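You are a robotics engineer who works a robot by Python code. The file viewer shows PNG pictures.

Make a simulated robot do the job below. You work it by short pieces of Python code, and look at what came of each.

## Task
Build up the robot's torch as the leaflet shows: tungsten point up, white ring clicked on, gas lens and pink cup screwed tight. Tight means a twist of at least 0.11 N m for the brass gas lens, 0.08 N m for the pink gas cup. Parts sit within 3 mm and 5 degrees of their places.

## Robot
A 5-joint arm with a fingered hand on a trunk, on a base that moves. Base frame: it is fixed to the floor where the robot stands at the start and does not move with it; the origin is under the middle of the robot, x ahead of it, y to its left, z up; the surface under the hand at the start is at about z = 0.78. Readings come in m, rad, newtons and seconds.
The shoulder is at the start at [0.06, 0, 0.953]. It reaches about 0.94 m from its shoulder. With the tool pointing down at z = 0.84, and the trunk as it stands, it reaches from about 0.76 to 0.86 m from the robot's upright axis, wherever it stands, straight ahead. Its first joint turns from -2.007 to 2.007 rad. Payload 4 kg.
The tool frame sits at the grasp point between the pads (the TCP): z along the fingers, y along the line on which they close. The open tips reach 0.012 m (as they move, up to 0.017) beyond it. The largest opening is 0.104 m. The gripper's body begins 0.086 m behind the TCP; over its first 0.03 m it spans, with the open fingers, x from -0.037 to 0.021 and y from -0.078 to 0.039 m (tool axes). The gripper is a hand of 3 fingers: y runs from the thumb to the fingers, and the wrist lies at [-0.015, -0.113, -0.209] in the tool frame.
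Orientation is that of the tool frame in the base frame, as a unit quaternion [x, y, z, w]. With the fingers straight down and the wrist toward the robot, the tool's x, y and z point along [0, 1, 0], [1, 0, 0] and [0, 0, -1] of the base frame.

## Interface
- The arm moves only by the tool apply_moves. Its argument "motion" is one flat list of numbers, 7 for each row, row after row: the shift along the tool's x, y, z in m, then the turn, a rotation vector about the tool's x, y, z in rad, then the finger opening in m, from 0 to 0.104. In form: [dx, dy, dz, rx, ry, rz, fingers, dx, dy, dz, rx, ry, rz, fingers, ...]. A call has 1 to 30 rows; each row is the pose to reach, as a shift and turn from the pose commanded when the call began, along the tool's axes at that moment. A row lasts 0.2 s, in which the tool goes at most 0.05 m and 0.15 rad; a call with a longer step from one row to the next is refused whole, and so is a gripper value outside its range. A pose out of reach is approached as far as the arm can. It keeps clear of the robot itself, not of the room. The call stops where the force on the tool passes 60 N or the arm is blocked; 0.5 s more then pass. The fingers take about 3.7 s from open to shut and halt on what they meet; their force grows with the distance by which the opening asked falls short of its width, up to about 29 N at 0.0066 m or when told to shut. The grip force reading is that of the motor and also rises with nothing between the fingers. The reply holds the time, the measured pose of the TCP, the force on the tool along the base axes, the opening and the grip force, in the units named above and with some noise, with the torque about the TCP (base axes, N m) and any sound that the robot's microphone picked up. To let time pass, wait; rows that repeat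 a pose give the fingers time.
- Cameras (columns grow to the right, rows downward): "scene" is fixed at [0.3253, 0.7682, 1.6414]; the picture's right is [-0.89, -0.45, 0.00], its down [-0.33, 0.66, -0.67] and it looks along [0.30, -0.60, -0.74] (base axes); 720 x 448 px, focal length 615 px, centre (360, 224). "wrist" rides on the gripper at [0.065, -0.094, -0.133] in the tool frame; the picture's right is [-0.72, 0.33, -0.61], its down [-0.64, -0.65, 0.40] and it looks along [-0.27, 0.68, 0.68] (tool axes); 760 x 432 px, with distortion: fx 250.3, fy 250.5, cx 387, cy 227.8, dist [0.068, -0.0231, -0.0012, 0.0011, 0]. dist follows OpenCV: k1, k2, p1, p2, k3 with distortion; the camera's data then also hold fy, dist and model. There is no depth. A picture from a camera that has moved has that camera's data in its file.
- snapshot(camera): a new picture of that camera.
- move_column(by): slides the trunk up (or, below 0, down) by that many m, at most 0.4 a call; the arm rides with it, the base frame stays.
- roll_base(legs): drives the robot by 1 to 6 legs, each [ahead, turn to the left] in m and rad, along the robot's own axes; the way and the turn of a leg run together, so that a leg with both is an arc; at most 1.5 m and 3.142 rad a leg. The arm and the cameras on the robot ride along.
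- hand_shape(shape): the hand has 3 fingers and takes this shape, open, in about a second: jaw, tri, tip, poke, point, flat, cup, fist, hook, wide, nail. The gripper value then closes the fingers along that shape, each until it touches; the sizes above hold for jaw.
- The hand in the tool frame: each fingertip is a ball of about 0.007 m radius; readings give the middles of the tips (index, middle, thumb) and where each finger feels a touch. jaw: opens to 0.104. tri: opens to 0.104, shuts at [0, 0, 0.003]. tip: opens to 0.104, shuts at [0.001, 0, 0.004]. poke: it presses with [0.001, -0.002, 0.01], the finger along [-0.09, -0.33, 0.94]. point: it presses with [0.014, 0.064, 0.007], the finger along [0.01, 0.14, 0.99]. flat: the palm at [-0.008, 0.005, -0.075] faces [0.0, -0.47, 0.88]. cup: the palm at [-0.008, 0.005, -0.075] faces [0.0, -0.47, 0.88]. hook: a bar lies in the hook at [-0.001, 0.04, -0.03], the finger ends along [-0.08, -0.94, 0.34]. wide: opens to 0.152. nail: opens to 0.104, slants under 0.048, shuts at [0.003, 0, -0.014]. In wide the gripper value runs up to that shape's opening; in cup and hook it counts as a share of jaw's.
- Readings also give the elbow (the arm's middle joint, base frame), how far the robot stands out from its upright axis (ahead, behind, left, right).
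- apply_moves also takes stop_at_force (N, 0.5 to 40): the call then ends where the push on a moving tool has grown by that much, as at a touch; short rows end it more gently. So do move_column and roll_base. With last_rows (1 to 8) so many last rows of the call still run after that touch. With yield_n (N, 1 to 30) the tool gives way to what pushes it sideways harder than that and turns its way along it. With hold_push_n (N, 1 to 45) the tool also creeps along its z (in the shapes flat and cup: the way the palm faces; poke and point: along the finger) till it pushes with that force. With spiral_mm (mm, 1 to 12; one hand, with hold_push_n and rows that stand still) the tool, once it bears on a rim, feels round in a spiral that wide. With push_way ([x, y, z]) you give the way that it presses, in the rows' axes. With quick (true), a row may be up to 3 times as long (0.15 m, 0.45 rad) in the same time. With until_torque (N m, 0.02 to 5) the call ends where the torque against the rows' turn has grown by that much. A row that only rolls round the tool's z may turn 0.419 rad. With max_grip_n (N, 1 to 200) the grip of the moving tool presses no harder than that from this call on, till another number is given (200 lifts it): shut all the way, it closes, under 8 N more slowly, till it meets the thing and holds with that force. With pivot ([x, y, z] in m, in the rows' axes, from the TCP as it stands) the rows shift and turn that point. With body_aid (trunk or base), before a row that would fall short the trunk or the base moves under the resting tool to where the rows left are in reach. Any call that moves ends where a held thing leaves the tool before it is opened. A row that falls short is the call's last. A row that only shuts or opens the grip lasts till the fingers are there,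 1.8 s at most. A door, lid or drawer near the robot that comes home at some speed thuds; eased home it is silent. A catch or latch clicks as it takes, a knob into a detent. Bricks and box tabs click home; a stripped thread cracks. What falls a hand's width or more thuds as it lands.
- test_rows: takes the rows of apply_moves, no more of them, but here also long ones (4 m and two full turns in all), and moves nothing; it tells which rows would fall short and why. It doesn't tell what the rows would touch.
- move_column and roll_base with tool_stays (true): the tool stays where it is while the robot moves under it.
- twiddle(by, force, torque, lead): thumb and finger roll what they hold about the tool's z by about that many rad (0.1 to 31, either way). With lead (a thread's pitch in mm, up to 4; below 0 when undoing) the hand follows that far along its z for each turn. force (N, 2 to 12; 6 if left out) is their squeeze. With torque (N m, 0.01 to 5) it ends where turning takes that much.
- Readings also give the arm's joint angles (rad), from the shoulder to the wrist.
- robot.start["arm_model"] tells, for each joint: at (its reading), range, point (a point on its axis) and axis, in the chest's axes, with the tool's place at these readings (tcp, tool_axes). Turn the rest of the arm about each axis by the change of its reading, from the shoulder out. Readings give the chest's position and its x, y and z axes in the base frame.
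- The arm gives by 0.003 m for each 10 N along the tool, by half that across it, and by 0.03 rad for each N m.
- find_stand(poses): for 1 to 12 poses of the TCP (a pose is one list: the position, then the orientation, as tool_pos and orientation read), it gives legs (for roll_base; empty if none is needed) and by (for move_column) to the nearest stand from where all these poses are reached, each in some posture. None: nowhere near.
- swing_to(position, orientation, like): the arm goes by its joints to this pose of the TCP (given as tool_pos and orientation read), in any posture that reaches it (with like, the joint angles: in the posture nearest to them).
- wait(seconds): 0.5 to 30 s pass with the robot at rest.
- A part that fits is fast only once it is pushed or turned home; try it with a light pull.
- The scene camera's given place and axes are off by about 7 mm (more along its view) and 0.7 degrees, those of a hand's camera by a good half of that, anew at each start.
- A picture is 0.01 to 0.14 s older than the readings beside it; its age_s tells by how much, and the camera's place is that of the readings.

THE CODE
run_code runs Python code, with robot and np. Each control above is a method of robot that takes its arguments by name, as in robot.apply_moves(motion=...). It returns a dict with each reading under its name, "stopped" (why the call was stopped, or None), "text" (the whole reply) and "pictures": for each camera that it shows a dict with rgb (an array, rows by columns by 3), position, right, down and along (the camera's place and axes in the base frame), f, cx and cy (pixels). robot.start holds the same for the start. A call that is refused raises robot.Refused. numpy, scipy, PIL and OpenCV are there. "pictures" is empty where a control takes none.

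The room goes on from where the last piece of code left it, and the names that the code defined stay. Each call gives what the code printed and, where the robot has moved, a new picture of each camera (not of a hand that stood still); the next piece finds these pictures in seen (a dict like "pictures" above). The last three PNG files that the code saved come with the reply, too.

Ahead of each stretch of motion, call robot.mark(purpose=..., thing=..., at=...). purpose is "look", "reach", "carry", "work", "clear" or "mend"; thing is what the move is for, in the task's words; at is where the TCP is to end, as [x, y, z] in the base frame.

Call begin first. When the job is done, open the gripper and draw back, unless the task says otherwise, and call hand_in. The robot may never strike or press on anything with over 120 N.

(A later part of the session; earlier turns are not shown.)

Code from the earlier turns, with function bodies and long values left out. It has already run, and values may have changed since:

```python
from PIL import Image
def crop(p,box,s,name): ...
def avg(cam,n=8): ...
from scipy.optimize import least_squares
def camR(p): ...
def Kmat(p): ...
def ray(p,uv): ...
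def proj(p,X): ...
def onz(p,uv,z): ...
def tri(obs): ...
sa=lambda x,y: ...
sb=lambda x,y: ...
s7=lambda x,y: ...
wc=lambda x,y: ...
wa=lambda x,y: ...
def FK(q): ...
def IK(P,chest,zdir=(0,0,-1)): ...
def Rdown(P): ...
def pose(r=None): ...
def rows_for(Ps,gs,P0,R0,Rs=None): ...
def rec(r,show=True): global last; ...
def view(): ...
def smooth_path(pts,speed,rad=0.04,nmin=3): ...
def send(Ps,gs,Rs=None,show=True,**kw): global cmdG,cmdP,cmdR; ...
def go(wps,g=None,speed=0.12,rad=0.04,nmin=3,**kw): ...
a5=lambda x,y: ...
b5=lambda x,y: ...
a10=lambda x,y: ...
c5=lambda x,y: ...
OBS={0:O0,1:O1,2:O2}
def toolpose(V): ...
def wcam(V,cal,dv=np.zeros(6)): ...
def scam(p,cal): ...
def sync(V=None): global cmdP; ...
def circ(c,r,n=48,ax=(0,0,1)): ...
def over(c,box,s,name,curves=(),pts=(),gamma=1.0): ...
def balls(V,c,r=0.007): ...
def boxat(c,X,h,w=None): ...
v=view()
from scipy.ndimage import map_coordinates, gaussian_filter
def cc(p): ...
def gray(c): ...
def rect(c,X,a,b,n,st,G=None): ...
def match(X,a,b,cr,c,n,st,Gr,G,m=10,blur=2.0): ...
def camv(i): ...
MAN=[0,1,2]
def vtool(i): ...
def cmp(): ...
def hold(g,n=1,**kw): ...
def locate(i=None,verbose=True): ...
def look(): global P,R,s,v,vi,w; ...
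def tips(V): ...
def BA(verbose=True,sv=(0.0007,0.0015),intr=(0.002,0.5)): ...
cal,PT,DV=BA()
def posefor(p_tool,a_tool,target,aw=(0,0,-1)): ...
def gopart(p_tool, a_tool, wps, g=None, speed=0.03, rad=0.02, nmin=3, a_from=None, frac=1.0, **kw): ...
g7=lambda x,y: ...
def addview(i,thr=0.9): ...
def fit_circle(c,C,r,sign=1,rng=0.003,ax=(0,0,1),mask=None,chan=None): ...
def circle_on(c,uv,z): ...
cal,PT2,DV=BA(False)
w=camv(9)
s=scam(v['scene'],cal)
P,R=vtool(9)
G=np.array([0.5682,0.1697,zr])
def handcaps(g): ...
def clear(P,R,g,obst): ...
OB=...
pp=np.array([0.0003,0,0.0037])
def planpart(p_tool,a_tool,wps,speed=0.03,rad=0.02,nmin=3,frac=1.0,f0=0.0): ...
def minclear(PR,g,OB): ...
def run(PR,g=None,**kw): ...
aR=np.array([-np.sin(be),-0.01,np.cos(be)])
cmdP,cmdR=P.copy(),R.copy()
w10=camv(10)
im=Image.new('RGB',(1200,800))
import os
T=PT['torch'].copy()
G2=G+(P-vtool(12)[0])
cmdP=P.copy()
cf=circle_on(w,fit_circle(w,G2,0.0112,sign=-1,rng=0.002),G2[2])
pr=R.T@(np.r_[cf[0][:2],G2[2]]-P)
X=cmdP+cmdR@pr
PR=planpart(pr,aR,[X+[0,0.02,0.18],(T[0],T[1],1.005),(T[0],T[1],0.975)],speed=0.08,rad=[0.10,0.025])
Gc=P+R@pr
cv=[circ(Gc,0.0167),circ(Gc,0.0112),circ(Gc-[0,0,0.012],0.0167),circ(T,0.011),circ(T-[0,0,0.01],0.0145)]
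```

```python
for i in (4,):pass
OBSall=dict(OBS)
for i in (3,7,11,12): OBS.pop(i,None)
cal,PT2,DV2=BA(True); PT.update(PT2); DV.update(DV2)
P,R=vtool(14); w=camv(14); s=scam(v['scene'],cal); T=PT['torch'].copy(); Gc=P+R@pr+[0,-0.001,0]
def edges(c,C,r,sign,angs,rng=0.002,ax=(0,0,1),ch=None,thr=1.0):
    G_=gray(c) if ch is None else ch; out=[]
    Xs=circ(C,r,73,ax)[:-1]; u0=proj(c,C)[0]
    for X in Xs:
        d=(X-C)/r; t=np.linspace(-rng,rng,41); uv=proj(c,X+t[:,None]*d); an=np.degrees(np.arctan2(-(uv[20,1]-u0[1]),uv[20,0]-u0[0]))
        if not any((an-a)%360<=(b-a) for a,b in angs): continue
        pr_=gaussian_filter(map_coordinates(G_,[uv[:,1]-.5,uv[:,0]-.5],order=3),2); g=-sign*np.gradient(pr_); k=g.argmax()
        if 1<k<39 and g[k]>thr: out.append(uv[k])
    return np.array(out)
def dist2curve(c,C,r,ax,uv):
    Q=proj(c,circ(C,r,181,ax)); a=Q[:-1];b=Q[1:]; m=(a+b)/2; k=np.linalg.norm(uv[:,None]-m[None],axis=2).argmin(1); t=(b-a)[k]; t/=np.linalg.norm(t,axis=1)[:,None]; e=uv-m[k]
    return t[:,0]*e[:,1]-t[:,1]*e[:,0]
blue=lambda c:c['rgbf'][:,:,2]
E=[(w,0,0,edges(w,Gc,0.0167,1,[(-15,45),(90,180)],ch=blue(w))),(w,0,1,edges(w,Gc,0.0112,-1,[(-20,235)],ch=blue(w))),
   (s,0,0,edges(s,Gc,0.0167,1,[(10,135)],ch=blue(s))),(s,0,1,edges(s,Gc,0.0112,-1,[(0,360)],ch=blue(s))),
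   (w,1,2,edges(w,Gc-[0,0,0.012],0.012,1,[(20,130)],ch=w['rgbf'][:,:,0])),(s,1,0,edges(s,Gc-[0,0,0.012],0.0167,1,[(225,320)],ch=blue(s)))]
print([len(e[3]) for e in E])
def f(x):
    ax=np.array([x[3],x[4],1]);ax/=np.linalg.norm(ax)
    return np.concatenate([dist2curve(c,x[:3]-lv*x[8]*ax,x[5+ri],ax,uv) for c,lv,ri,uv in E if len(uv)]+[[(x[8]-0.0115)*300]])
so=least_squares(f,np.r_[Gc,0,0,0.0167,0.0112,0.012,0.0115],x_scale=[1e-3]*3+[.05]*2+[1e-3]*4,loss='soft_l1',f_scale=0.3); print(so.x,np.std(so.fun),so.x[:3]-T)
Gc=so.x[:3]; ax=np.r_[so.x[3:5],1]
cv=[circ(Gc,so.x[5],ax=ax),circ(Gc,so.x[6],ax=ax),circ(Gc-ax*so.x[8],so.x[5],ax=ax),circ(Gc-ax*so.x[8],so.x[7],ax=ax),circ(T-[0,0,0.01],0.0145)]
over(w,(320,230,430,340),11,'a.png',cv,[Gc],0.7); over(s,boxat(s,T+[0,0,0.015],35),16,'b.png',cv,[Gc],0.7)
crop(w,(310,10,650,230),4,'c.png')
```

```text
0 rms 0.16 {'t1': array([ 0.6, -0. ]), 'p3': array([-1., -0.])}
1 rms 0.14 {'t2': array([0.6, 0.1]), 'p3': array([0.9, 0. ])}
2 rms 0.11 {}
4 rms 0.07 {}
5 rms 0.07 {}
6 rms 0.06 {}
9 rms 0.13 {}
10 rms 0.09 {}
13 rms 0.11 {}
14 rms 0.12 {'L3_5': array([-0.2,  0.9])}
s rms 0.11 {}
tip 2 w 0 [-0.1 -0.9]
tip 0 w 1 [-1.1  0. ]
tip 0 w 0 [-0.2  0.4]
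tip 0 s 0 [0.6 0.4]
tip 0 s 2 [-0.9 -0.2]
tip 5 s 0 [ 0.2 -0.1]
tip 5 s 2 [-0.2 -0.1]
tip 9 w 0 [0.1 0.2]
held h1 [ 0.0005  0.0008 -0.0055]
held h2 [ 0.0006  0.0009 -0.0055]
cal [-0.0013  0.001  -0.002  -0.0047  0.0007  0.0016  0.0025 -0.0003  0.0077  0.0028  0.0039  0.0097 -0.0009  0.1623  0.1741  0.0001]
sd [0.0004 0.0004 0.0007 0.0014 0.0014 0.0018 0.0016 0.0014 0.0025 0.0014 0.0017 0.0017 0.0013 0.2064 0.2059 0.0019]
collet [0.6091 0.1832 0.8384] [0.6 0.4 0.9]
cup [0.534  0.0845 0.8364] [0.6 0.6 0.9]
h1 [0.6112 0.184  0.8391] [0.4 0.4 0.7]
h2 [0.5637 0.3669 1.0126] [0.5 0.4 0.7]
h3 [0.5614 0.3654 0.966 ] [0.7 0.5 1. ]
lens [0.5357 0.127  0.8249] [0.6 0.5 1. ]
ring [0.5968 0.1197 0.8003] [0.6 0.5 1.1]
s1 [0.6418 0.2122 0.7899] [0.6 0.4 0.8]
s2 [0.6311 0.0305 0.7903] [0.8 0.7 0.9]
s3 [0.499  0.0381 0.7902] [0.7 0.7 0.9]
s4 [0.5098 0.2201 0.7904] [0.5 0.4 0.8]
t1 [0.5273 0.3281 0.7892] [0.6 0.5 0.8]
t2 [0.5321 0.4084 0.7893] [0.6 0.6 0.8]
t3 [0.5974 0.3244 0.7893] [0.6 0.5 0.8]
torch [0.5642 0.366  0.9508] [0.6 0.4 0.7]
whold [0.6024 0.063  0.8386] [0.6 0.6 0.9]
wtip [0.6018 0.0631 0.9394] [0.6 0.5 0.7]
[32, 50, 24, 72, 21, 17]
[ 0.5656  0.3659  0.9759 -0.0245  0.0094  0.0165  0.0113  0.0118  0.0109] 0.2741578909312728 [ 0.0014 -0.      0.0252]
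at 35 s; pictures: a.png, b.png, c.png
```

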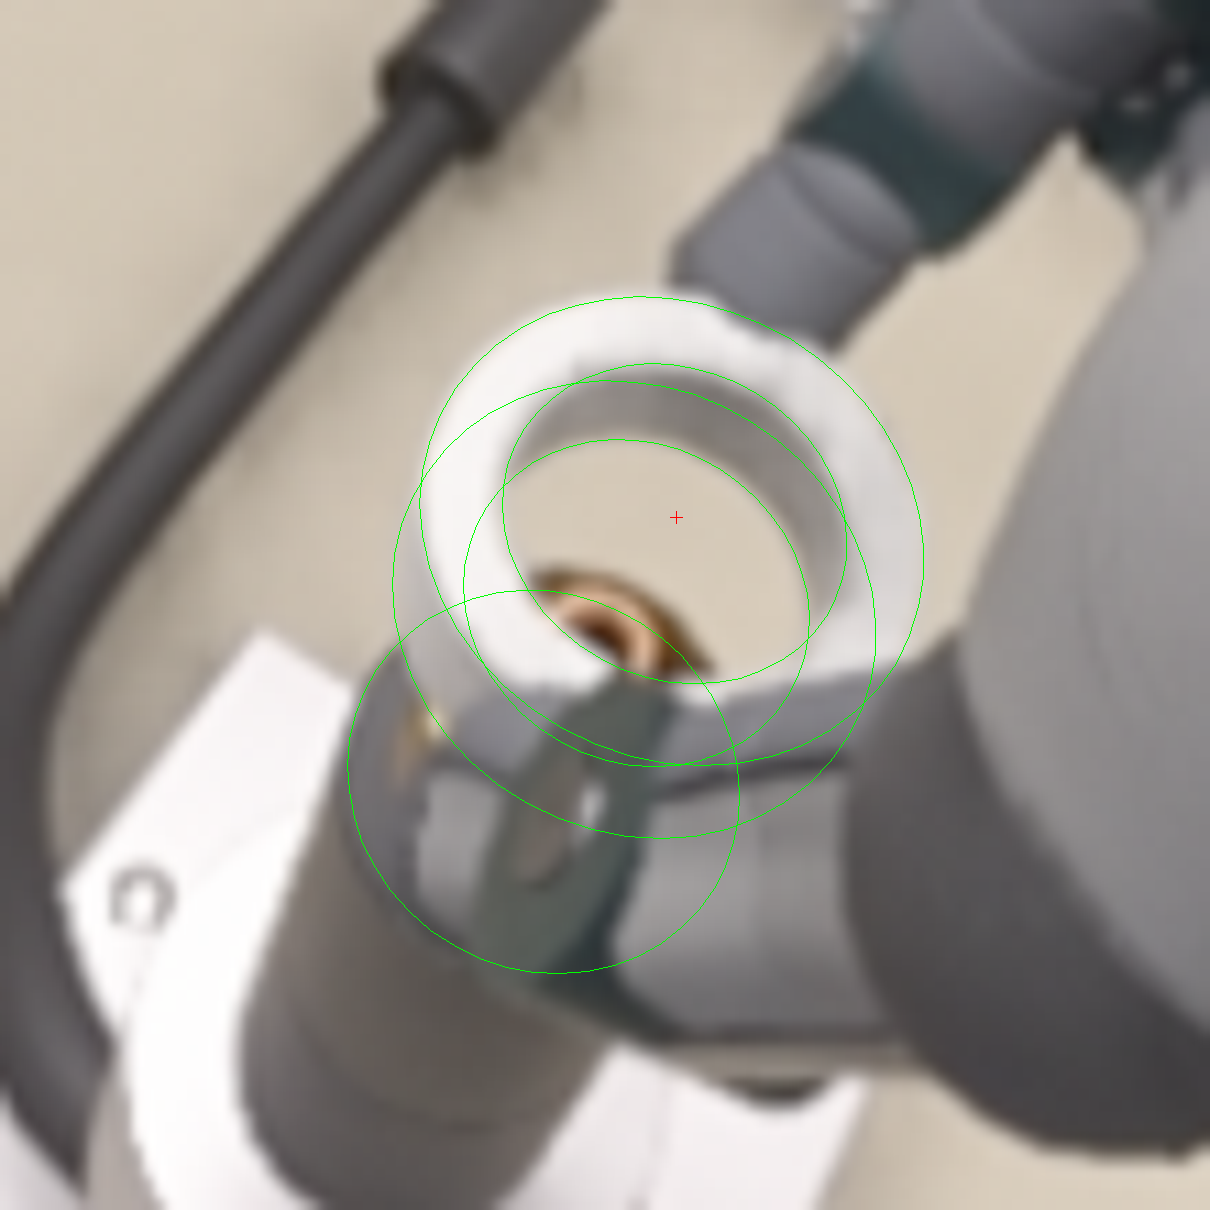

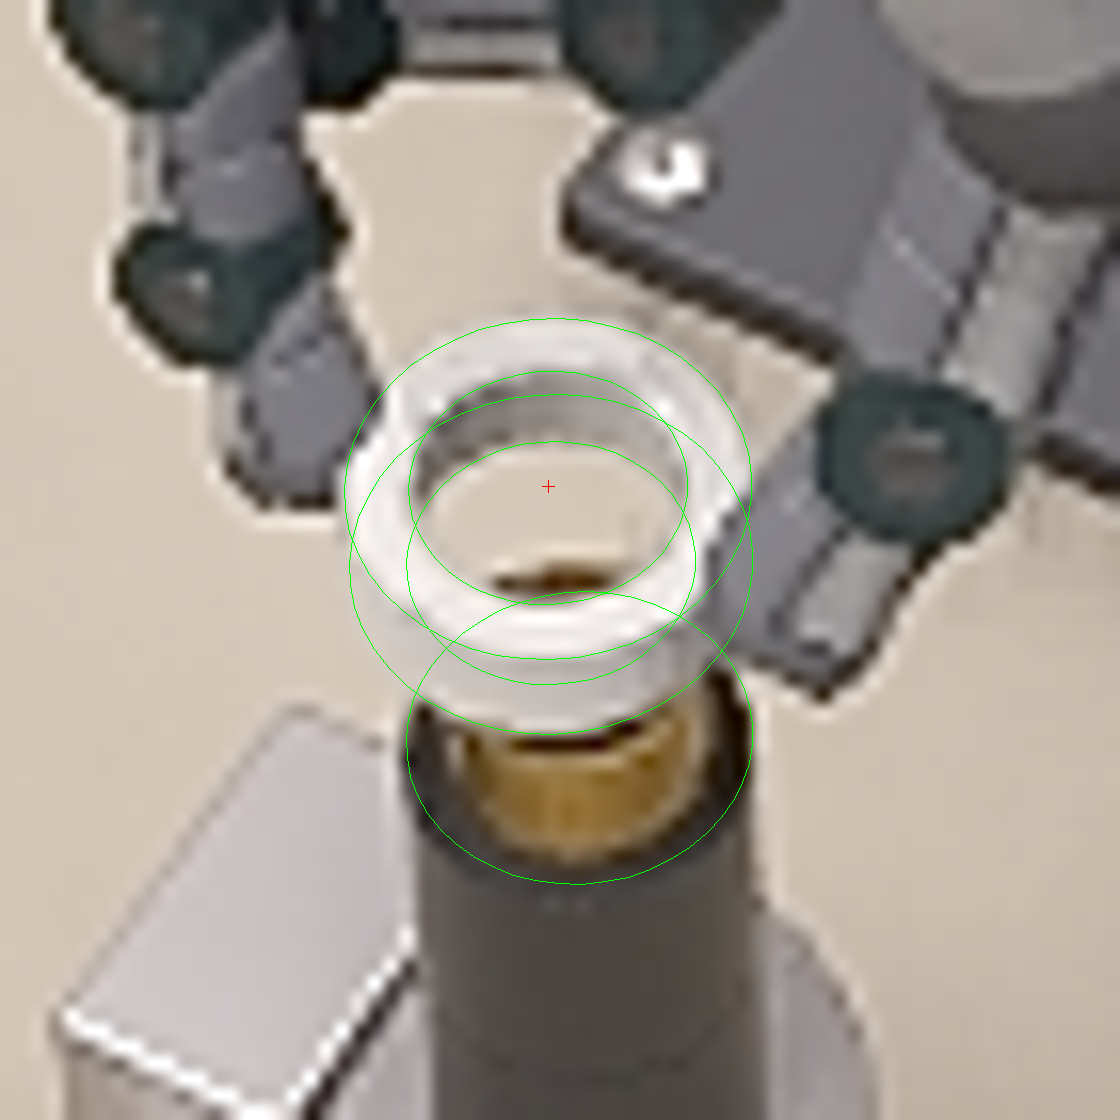

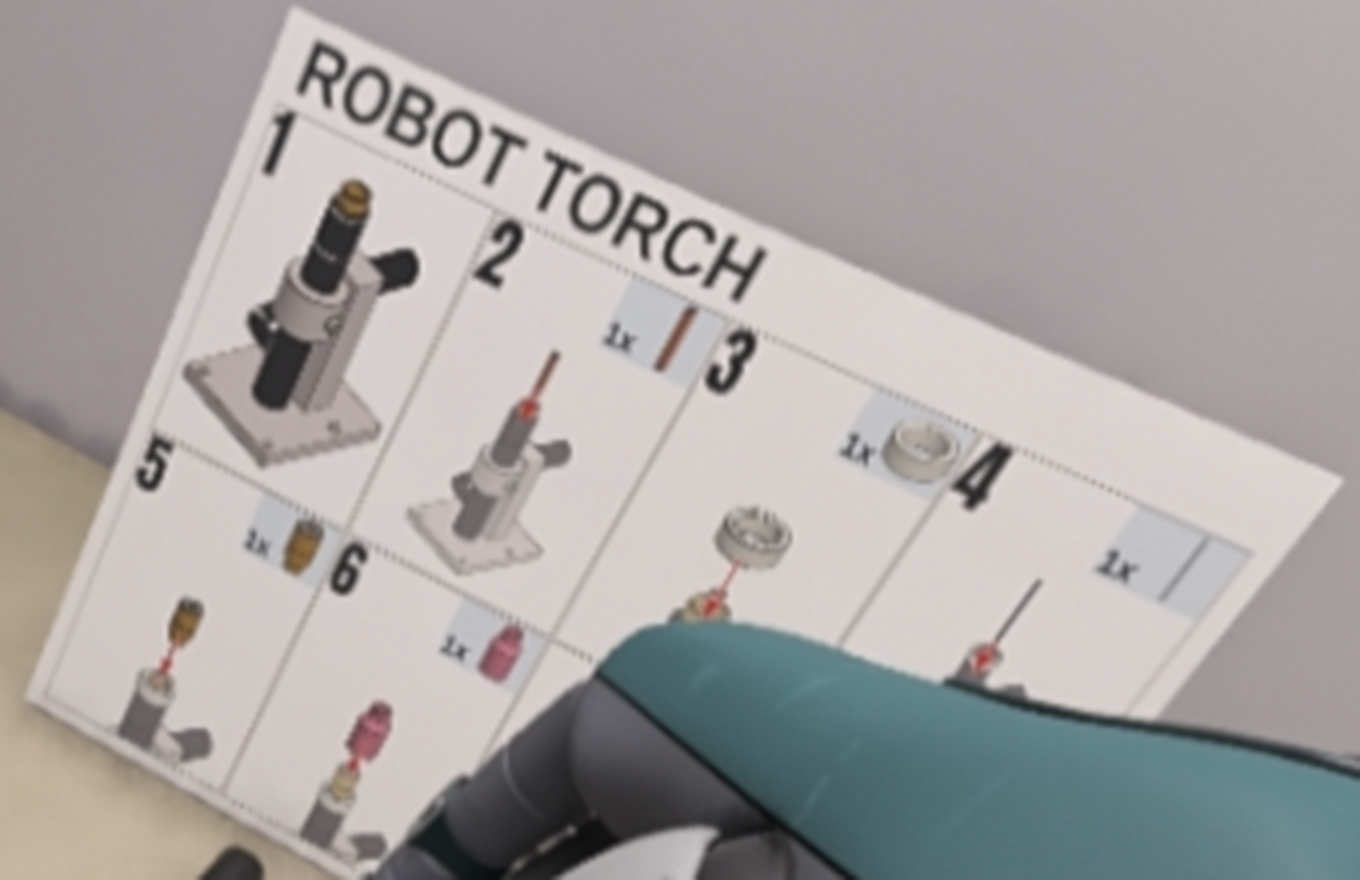

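```python
cmdP=P.copy(); axu=ax/np.linalg.norm(ax)
prb=R.T@(Gc-axu*0.0112-P); aR2=R.T@(-axu); aR2=0.75*aR2+0.25*aR
run(planpart(prb,aR2,[T+[0,0,0.006],T+[0,0,-0.011]],speed=0.012,rad=0.003,frac=0.35),stop_at_force=4)
look(); B=P+R@prb; print('ring bottom off',B-T)
cv=[circ(B+[0,0,0.0112],0.0165),circ(B,0.0165),circ(T,0.011),circ(T-[0,0,0.01],0.0145)]
over(w,(320,230,430,340),11,'a.png',cv,[],0.7); over(s,boxat(s,T+[0,0,0.005],35),16,'b.png',cv,[],0.7)
```

```text
time_s: 37.4
tool_pos: [0.5663, 0.3646, 0.9532]
orientation: [0.67, 0.71, 0.147, -0.158]
wrist_force: [-0.3, 1.0, 1.6]
ft_torque: [-0.01, 0.01, 0.0]
finger_gap: 0.0276
grip_force: 6.1
shape: tip
fingertips: [[0.0002, 0.0198, 0.0042], [-0.008, -0.0018, -0.0572], [0.0006, -0.0233, 0.0034]]
touch: [[-0.0008, 0.0153, 0.0037], -, [0.0008, -0.0182, 0.0034]]
joint angles: [-0.571, 0.318, 0.0, 1.723, 0.0, 0.344, 0.66]
joints allow a turn about the tool's z of: [0.0, 0.0]
chest position: [-0.0003, -0.0005, 0.9534] 

cmd [0.5656 0.3653 0.9529] err mm [ 0.6967 -0.7165  0.279 ] rot err [-0.0055  0.0048  0.0012]
view 15
view 15 leaflet 39 ['s1']
['Lx1', 'Lx2', 'Lx3', 'Lx5', 'Lx6']
dv [ 0.8  0.6 -1.1 -0.3  2.3  0.4] rms 0.12
tool [0.5659 0.3646 0.9531] z [-0.028   0.4196 -0.9073] vs cmd [ 0.3 -0.7  0.2]
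ring bottom off [ 0.0004 -0.0007 -0.0108]
at 37 s; pictures: scene, wrist, a.png, b.png
```

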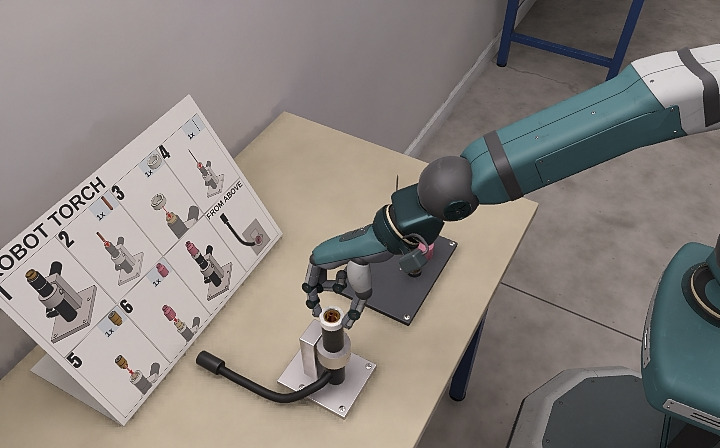

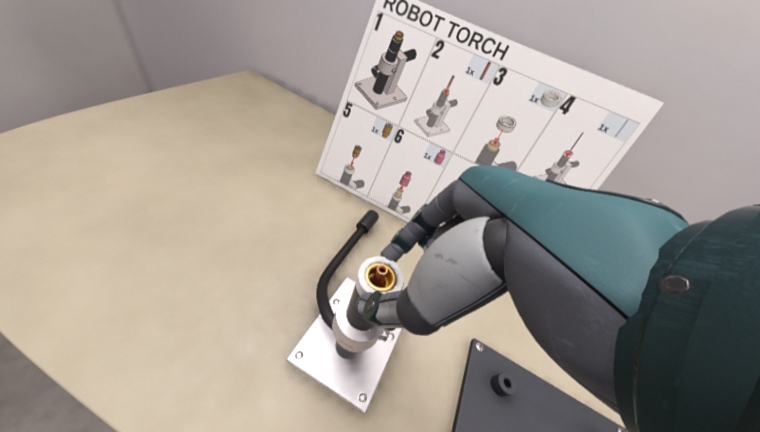

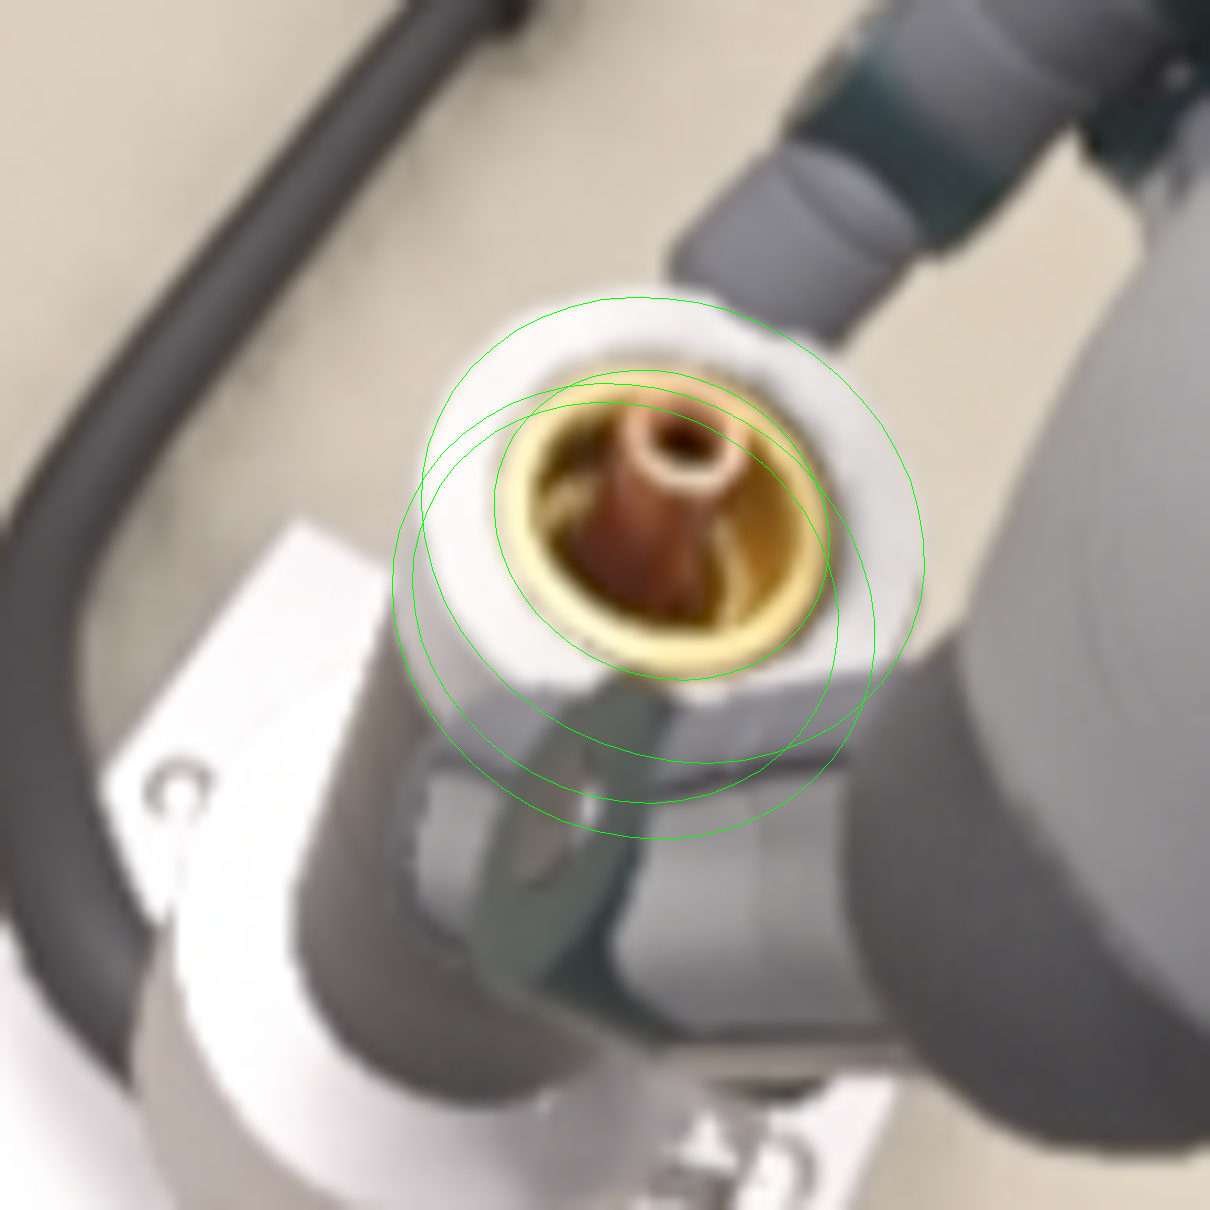

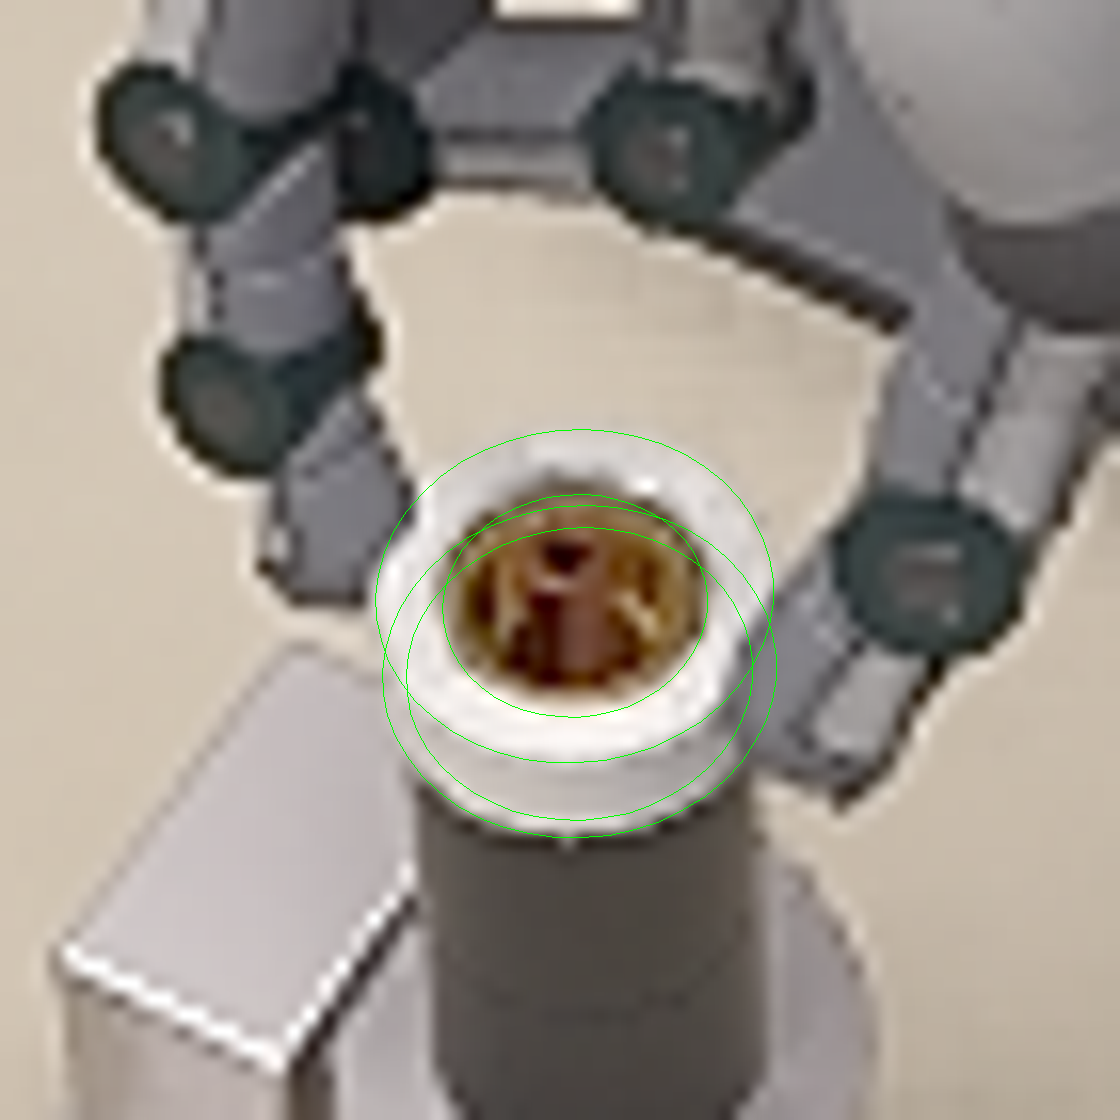

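```python
CT_obs=[(w,(320+683/11,230+439/11))]
cmdP=P.copy()
Ps=[cmdP+[0,0,-d] for d in [0,0.001,0.002,0.003,0.004,0.005,0.005]]
send(Ps,[0.0]*len(Ps),[cmdR]*len(Ps),stop_at_force=18,max_grip_n=25)
look(); B=P+R@prb; print('ring bottom off',B-T)
cv=[circ(T+[0,0,0.001],0.0165),circ(T,0.011)]
over(w,(320,230,430,340),11,'a.png',cv,[],0.7); over(s,boxat(s,T+[0,0,0.005],35),16,'b.png',cv,[],0.7)
```

```text
time_s: 39.0
tool_pos: [0.5655, 0.3664, 0.9526]
orientation: [0.671, 0.71, 0.144, -0.159]
wrist_force: [-2.9, 0.8, 6.6]
ft_torque: [0.01, 0.01, 0.04]
finger_gap: 0.0231
grip_force: 24.7
shape: tip
fingertips: [[0.0, 0.0183, 0.0036], [-0.0085, -0.0026, -0.0586], [0.0003, -0.022, 0.0032]]
touch: [[-0.0007, 0.0151, 0.0044], -, [0.0013, -0.0176, 0.0036]]
joint angles: [-0.571, 0.323, 0.0, 1.719, 0.0, 0.346, 0.66]
joints allow a turn about the tool's z of: [0.0, 0.0]
chest position: [-0.0006, -0.0005, 0.9534]
heard: snap 

cmd [0.5659 0.3646 0.9481] err mm [-0.4432  1.8283  4.4554] rot err [-0.0002  0.0019  0.0039]
view 16
view 16 leaflet 38 ['s1']
['Lx1', 'Lx2', 'Lx3', 'Lx5', 'Lx6']
dv [ 0.2 -0.2 -0.7  0.9  0.1 -0. ] rms 0.12
tool [0.5656 0.365  0.9512] z [-0.0301  0.418  -0.9079] vs cmd [-0.4  0.4  3.1]
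ring bottom off [-0.     -0.0003 -0.0127]
at 39 s; pictures: scene, wrist, a.png, b.png
```

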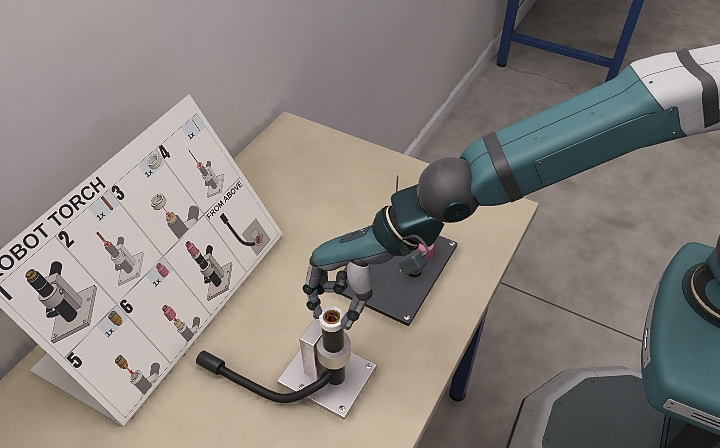

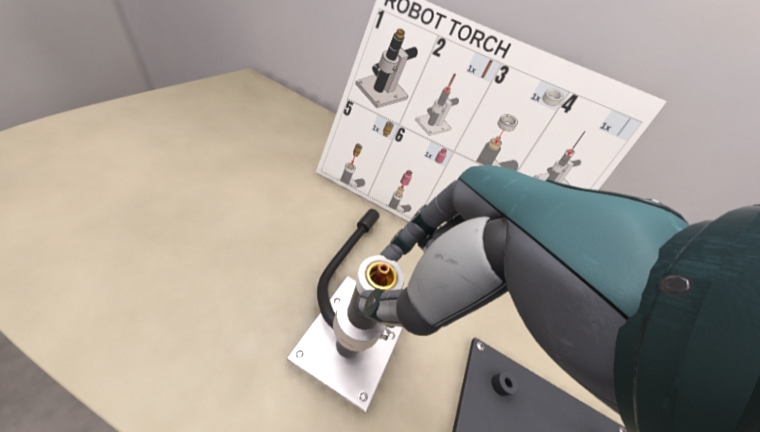

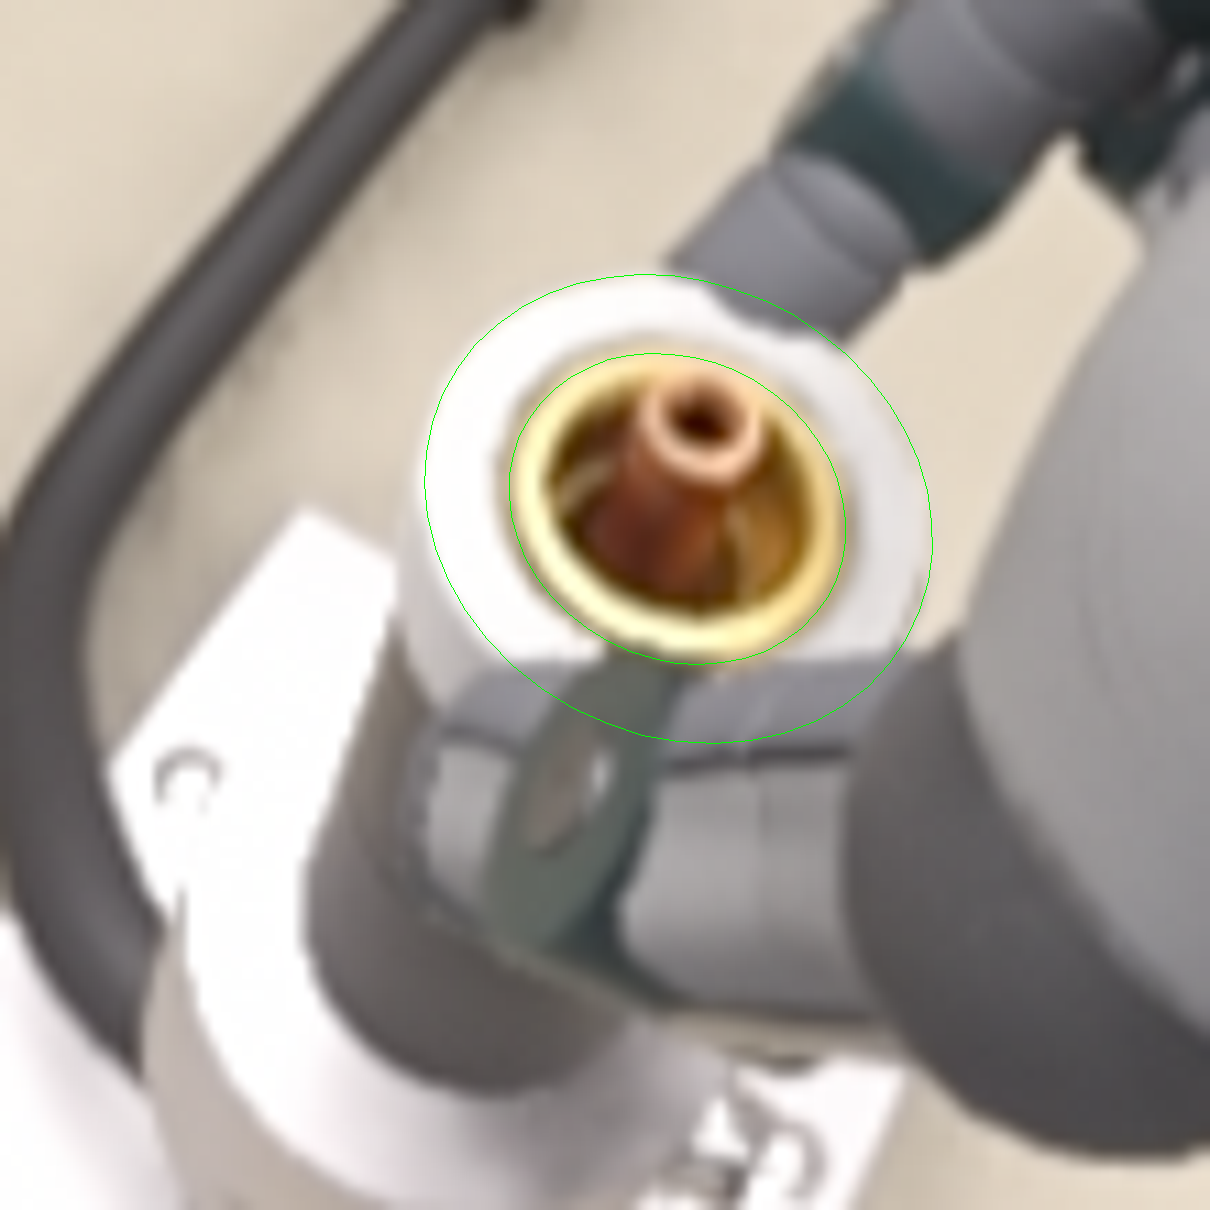

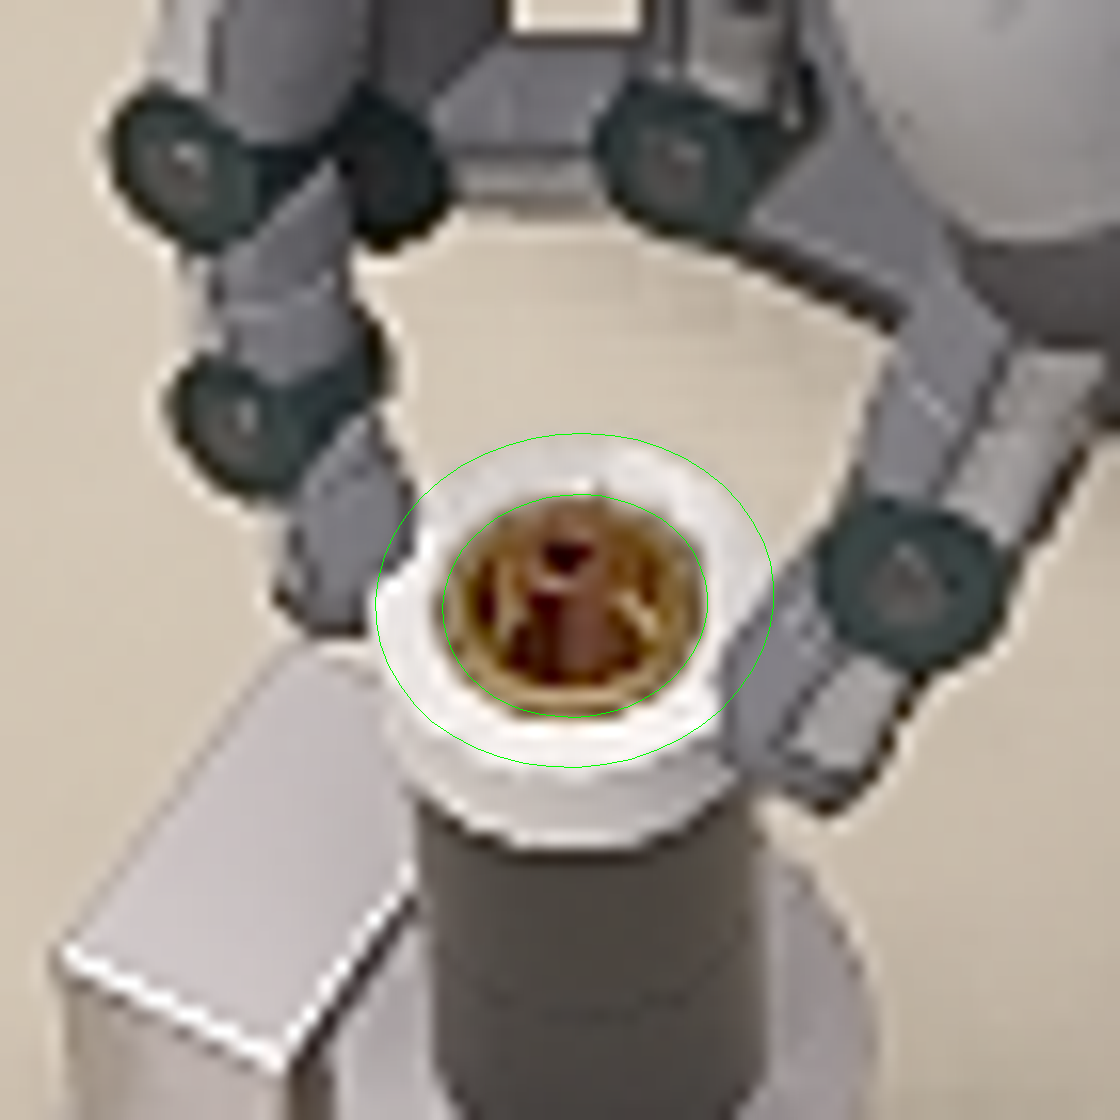

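```python
CT_obs.append((w,(320+701/11,230+421/11))); bx=boxat(s,T+[0,0,0.005],35); CT_obs.append((s,(bx[0]+567/16,bx[1]+556/16)))
CT,e=tri(CT_obs); print('collet top',CT,e,CT-T)
print('rim from scene/wrist',tri([(w,(320+681/11,230+500/11)),(s,(bx[0]+570/16,bx[1]+603/16))]),T)
Ps=[cmdP+[0,0,d] for d in [0.002,0.004,0.0052,0.0052,0.0052]]
send(Ps,[0.0]*len(Ps),[cmdR]*len(Ps))
look()
over(w,(320,230,430,340),11,'a.png',cv,[],0.7); over(s,boxat(s,T+[0,0,0.005],35),16,'b.png',cv,[],0.7)
```

```text
collet top [0.5642 0.367  0.9597] [0.0001, 0.0002, 0.0003] [-0.      0.0011  0.009 ]
rim from scene/wrist (array([0.5647, 0.3659, 0.9506]), [0.0001, 0.0001]) [0.5642 0.366  0.9508]
time_s: 40.0
tool_pos: [0.5663, 0.3653, 0.9527]
orientation: [0.671, 0.71, 0.142, -0.158]
wrist_force: [-1.0, 2.6, 1.0]
mean force: [-0.61, 2.91, 0.44]
ft_torque: [0.02, -0.04, 0.02]
finger_gap: 0.0231
grip_force: 24.9
shape: tip
fingertips: [[0.0, 0.0183, 0.0036], [-0.0085, -0.0026, -0.0586], [0.0003, -0.022, 0.0032]]
touch: [[-0.001, 0.0151, 0.0031], -, [0.0, -0.017, 0.0032]]
joint angles: [-0.571, 0.321, 0.0, 1.717, 0.0, 0.354, 0.66]
joints allow a turn about the tool's z of: [0.0, 0.0]
chest position: [0.0004, 0.0015, 0.9536] 

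cmd [0.5659 0.3646 0.9533] err mm [ 0.3568  0.7283 -0.6446] rot err [ 0.0013 -0.0022  0.0042]
view 17
view 17 leaflet 38 ['s1']
['Lx1', 'Lx2', 'Lx3', 'Lx5', 'Lx6']
dv [-0.8 -0.3  0.7 -0.1  0.8  0.6] rms 0.12
tool [0.5657 0.365  0.9522] z [-0.0343  0.4156 -0.9089] vs cmd [-0.2  0.5 -1.2]
at 40 s; pictures: scene, wrist, a.png, b.png
```

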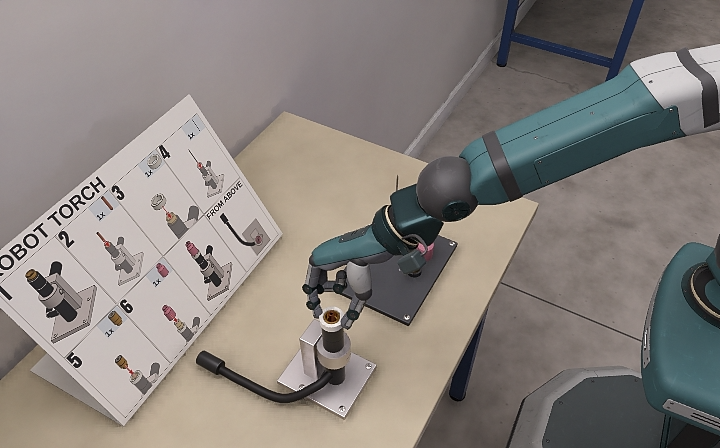

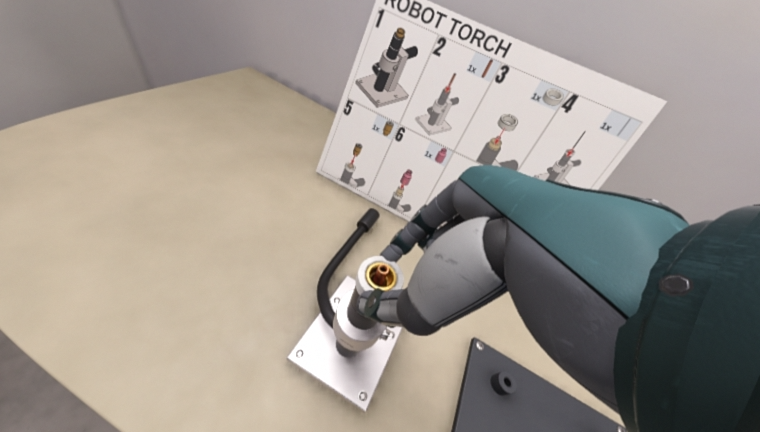

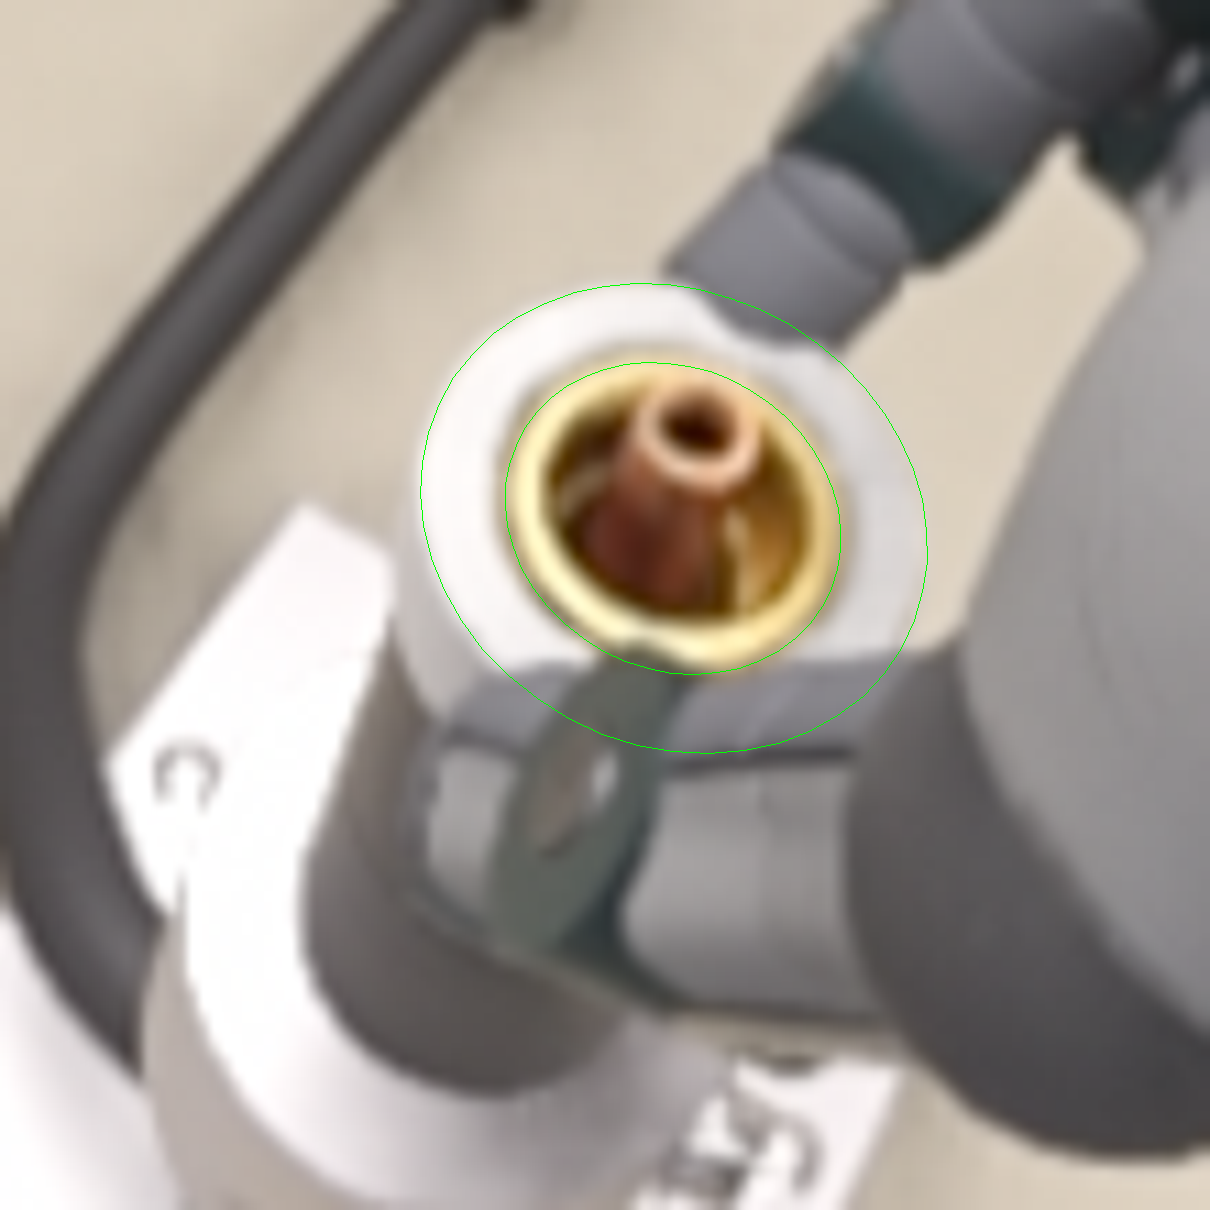

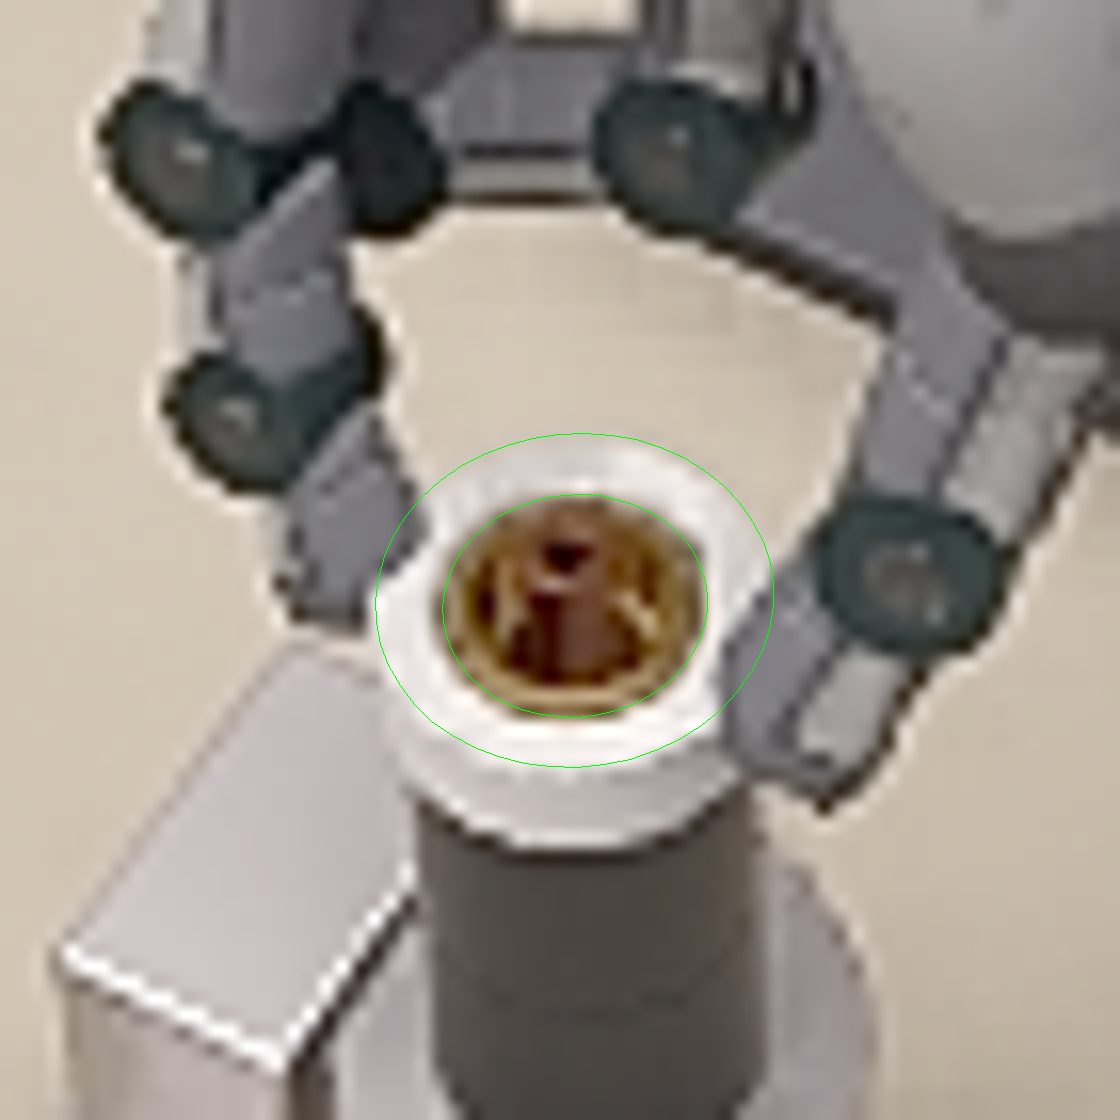

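```python
Ps=[cmdP+[0,0.0005,d] for d in [0.001,0.002,0.002,0.002]]
r=send(Ps,[0.0]*len(Ps),[cmdR]*len(Ps)); print(r['robot x, y, heading'],r['chest axes'])
look()
over(w,(320,230,430,340),8,'a.png',cv,[],0.7); over(s,boxat(s,T+[0,0,0.005],35),12,'b.png',cv,[],0.7)
```

```text
time_s: 40.9
tool_pos: [0.5654, 0.3644, 0.9522]
orientation: [0.671, 0.71, 0.142, -0.158]
wrist_force: [-2.1, 2.2, -5.1]
mean force: [-1.2, 1.47, -4.91]
ft_torque: [0.03, -0.04, -0.02]
finger_gap: 0.0225
grip_force: 25.4
shape: tip
fingertips: [[0.0, 0.0183, 0.0036], [-0.0085, -0.0026, -0.0586], [-0.0011, -0.0225, 0.003]]
touch: [[-0.0005, 0.0142, 0.0049], -, [-0.0004, -0.0176, 0.0036]]
joint angles: [-0.572, 0.319, 0.0, 1.714, 0.0, 0.358, 0.661]
joints allow a turn about the tool's z of: [0.0, 0.0]
chest position: [0.0006, 0.0015, 0.9536] 

cmd [0.5659 0.3651 0.9553] err mm [-0.5432 -0.6717 -3.1446] rot err [ 0.0013 -0.0022  0.0042]
[0.0024, 0.0023, 0.001] [[1.0, -0.0001, -0.0002], [0.0001, 1.0, -0.0006], [0.0002, 0.0006, 1.0]]
view 18
view 18 leaflet 39 ['s1']
['Lx1', 'Lx2', 'Lx3', 'Lx5', 'Lx6']
dv [-0.5 -0.1 -0.9  0.8  0.8 -0.6] rms 0.11
tool [0.5658 0.3655 0.9527] z [-0.035   0.4159 -0.9088] vs cmd [-0.1  0.4 -2.6]
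at 41 s; pictures: scene, wrist, a.png, b.png
```

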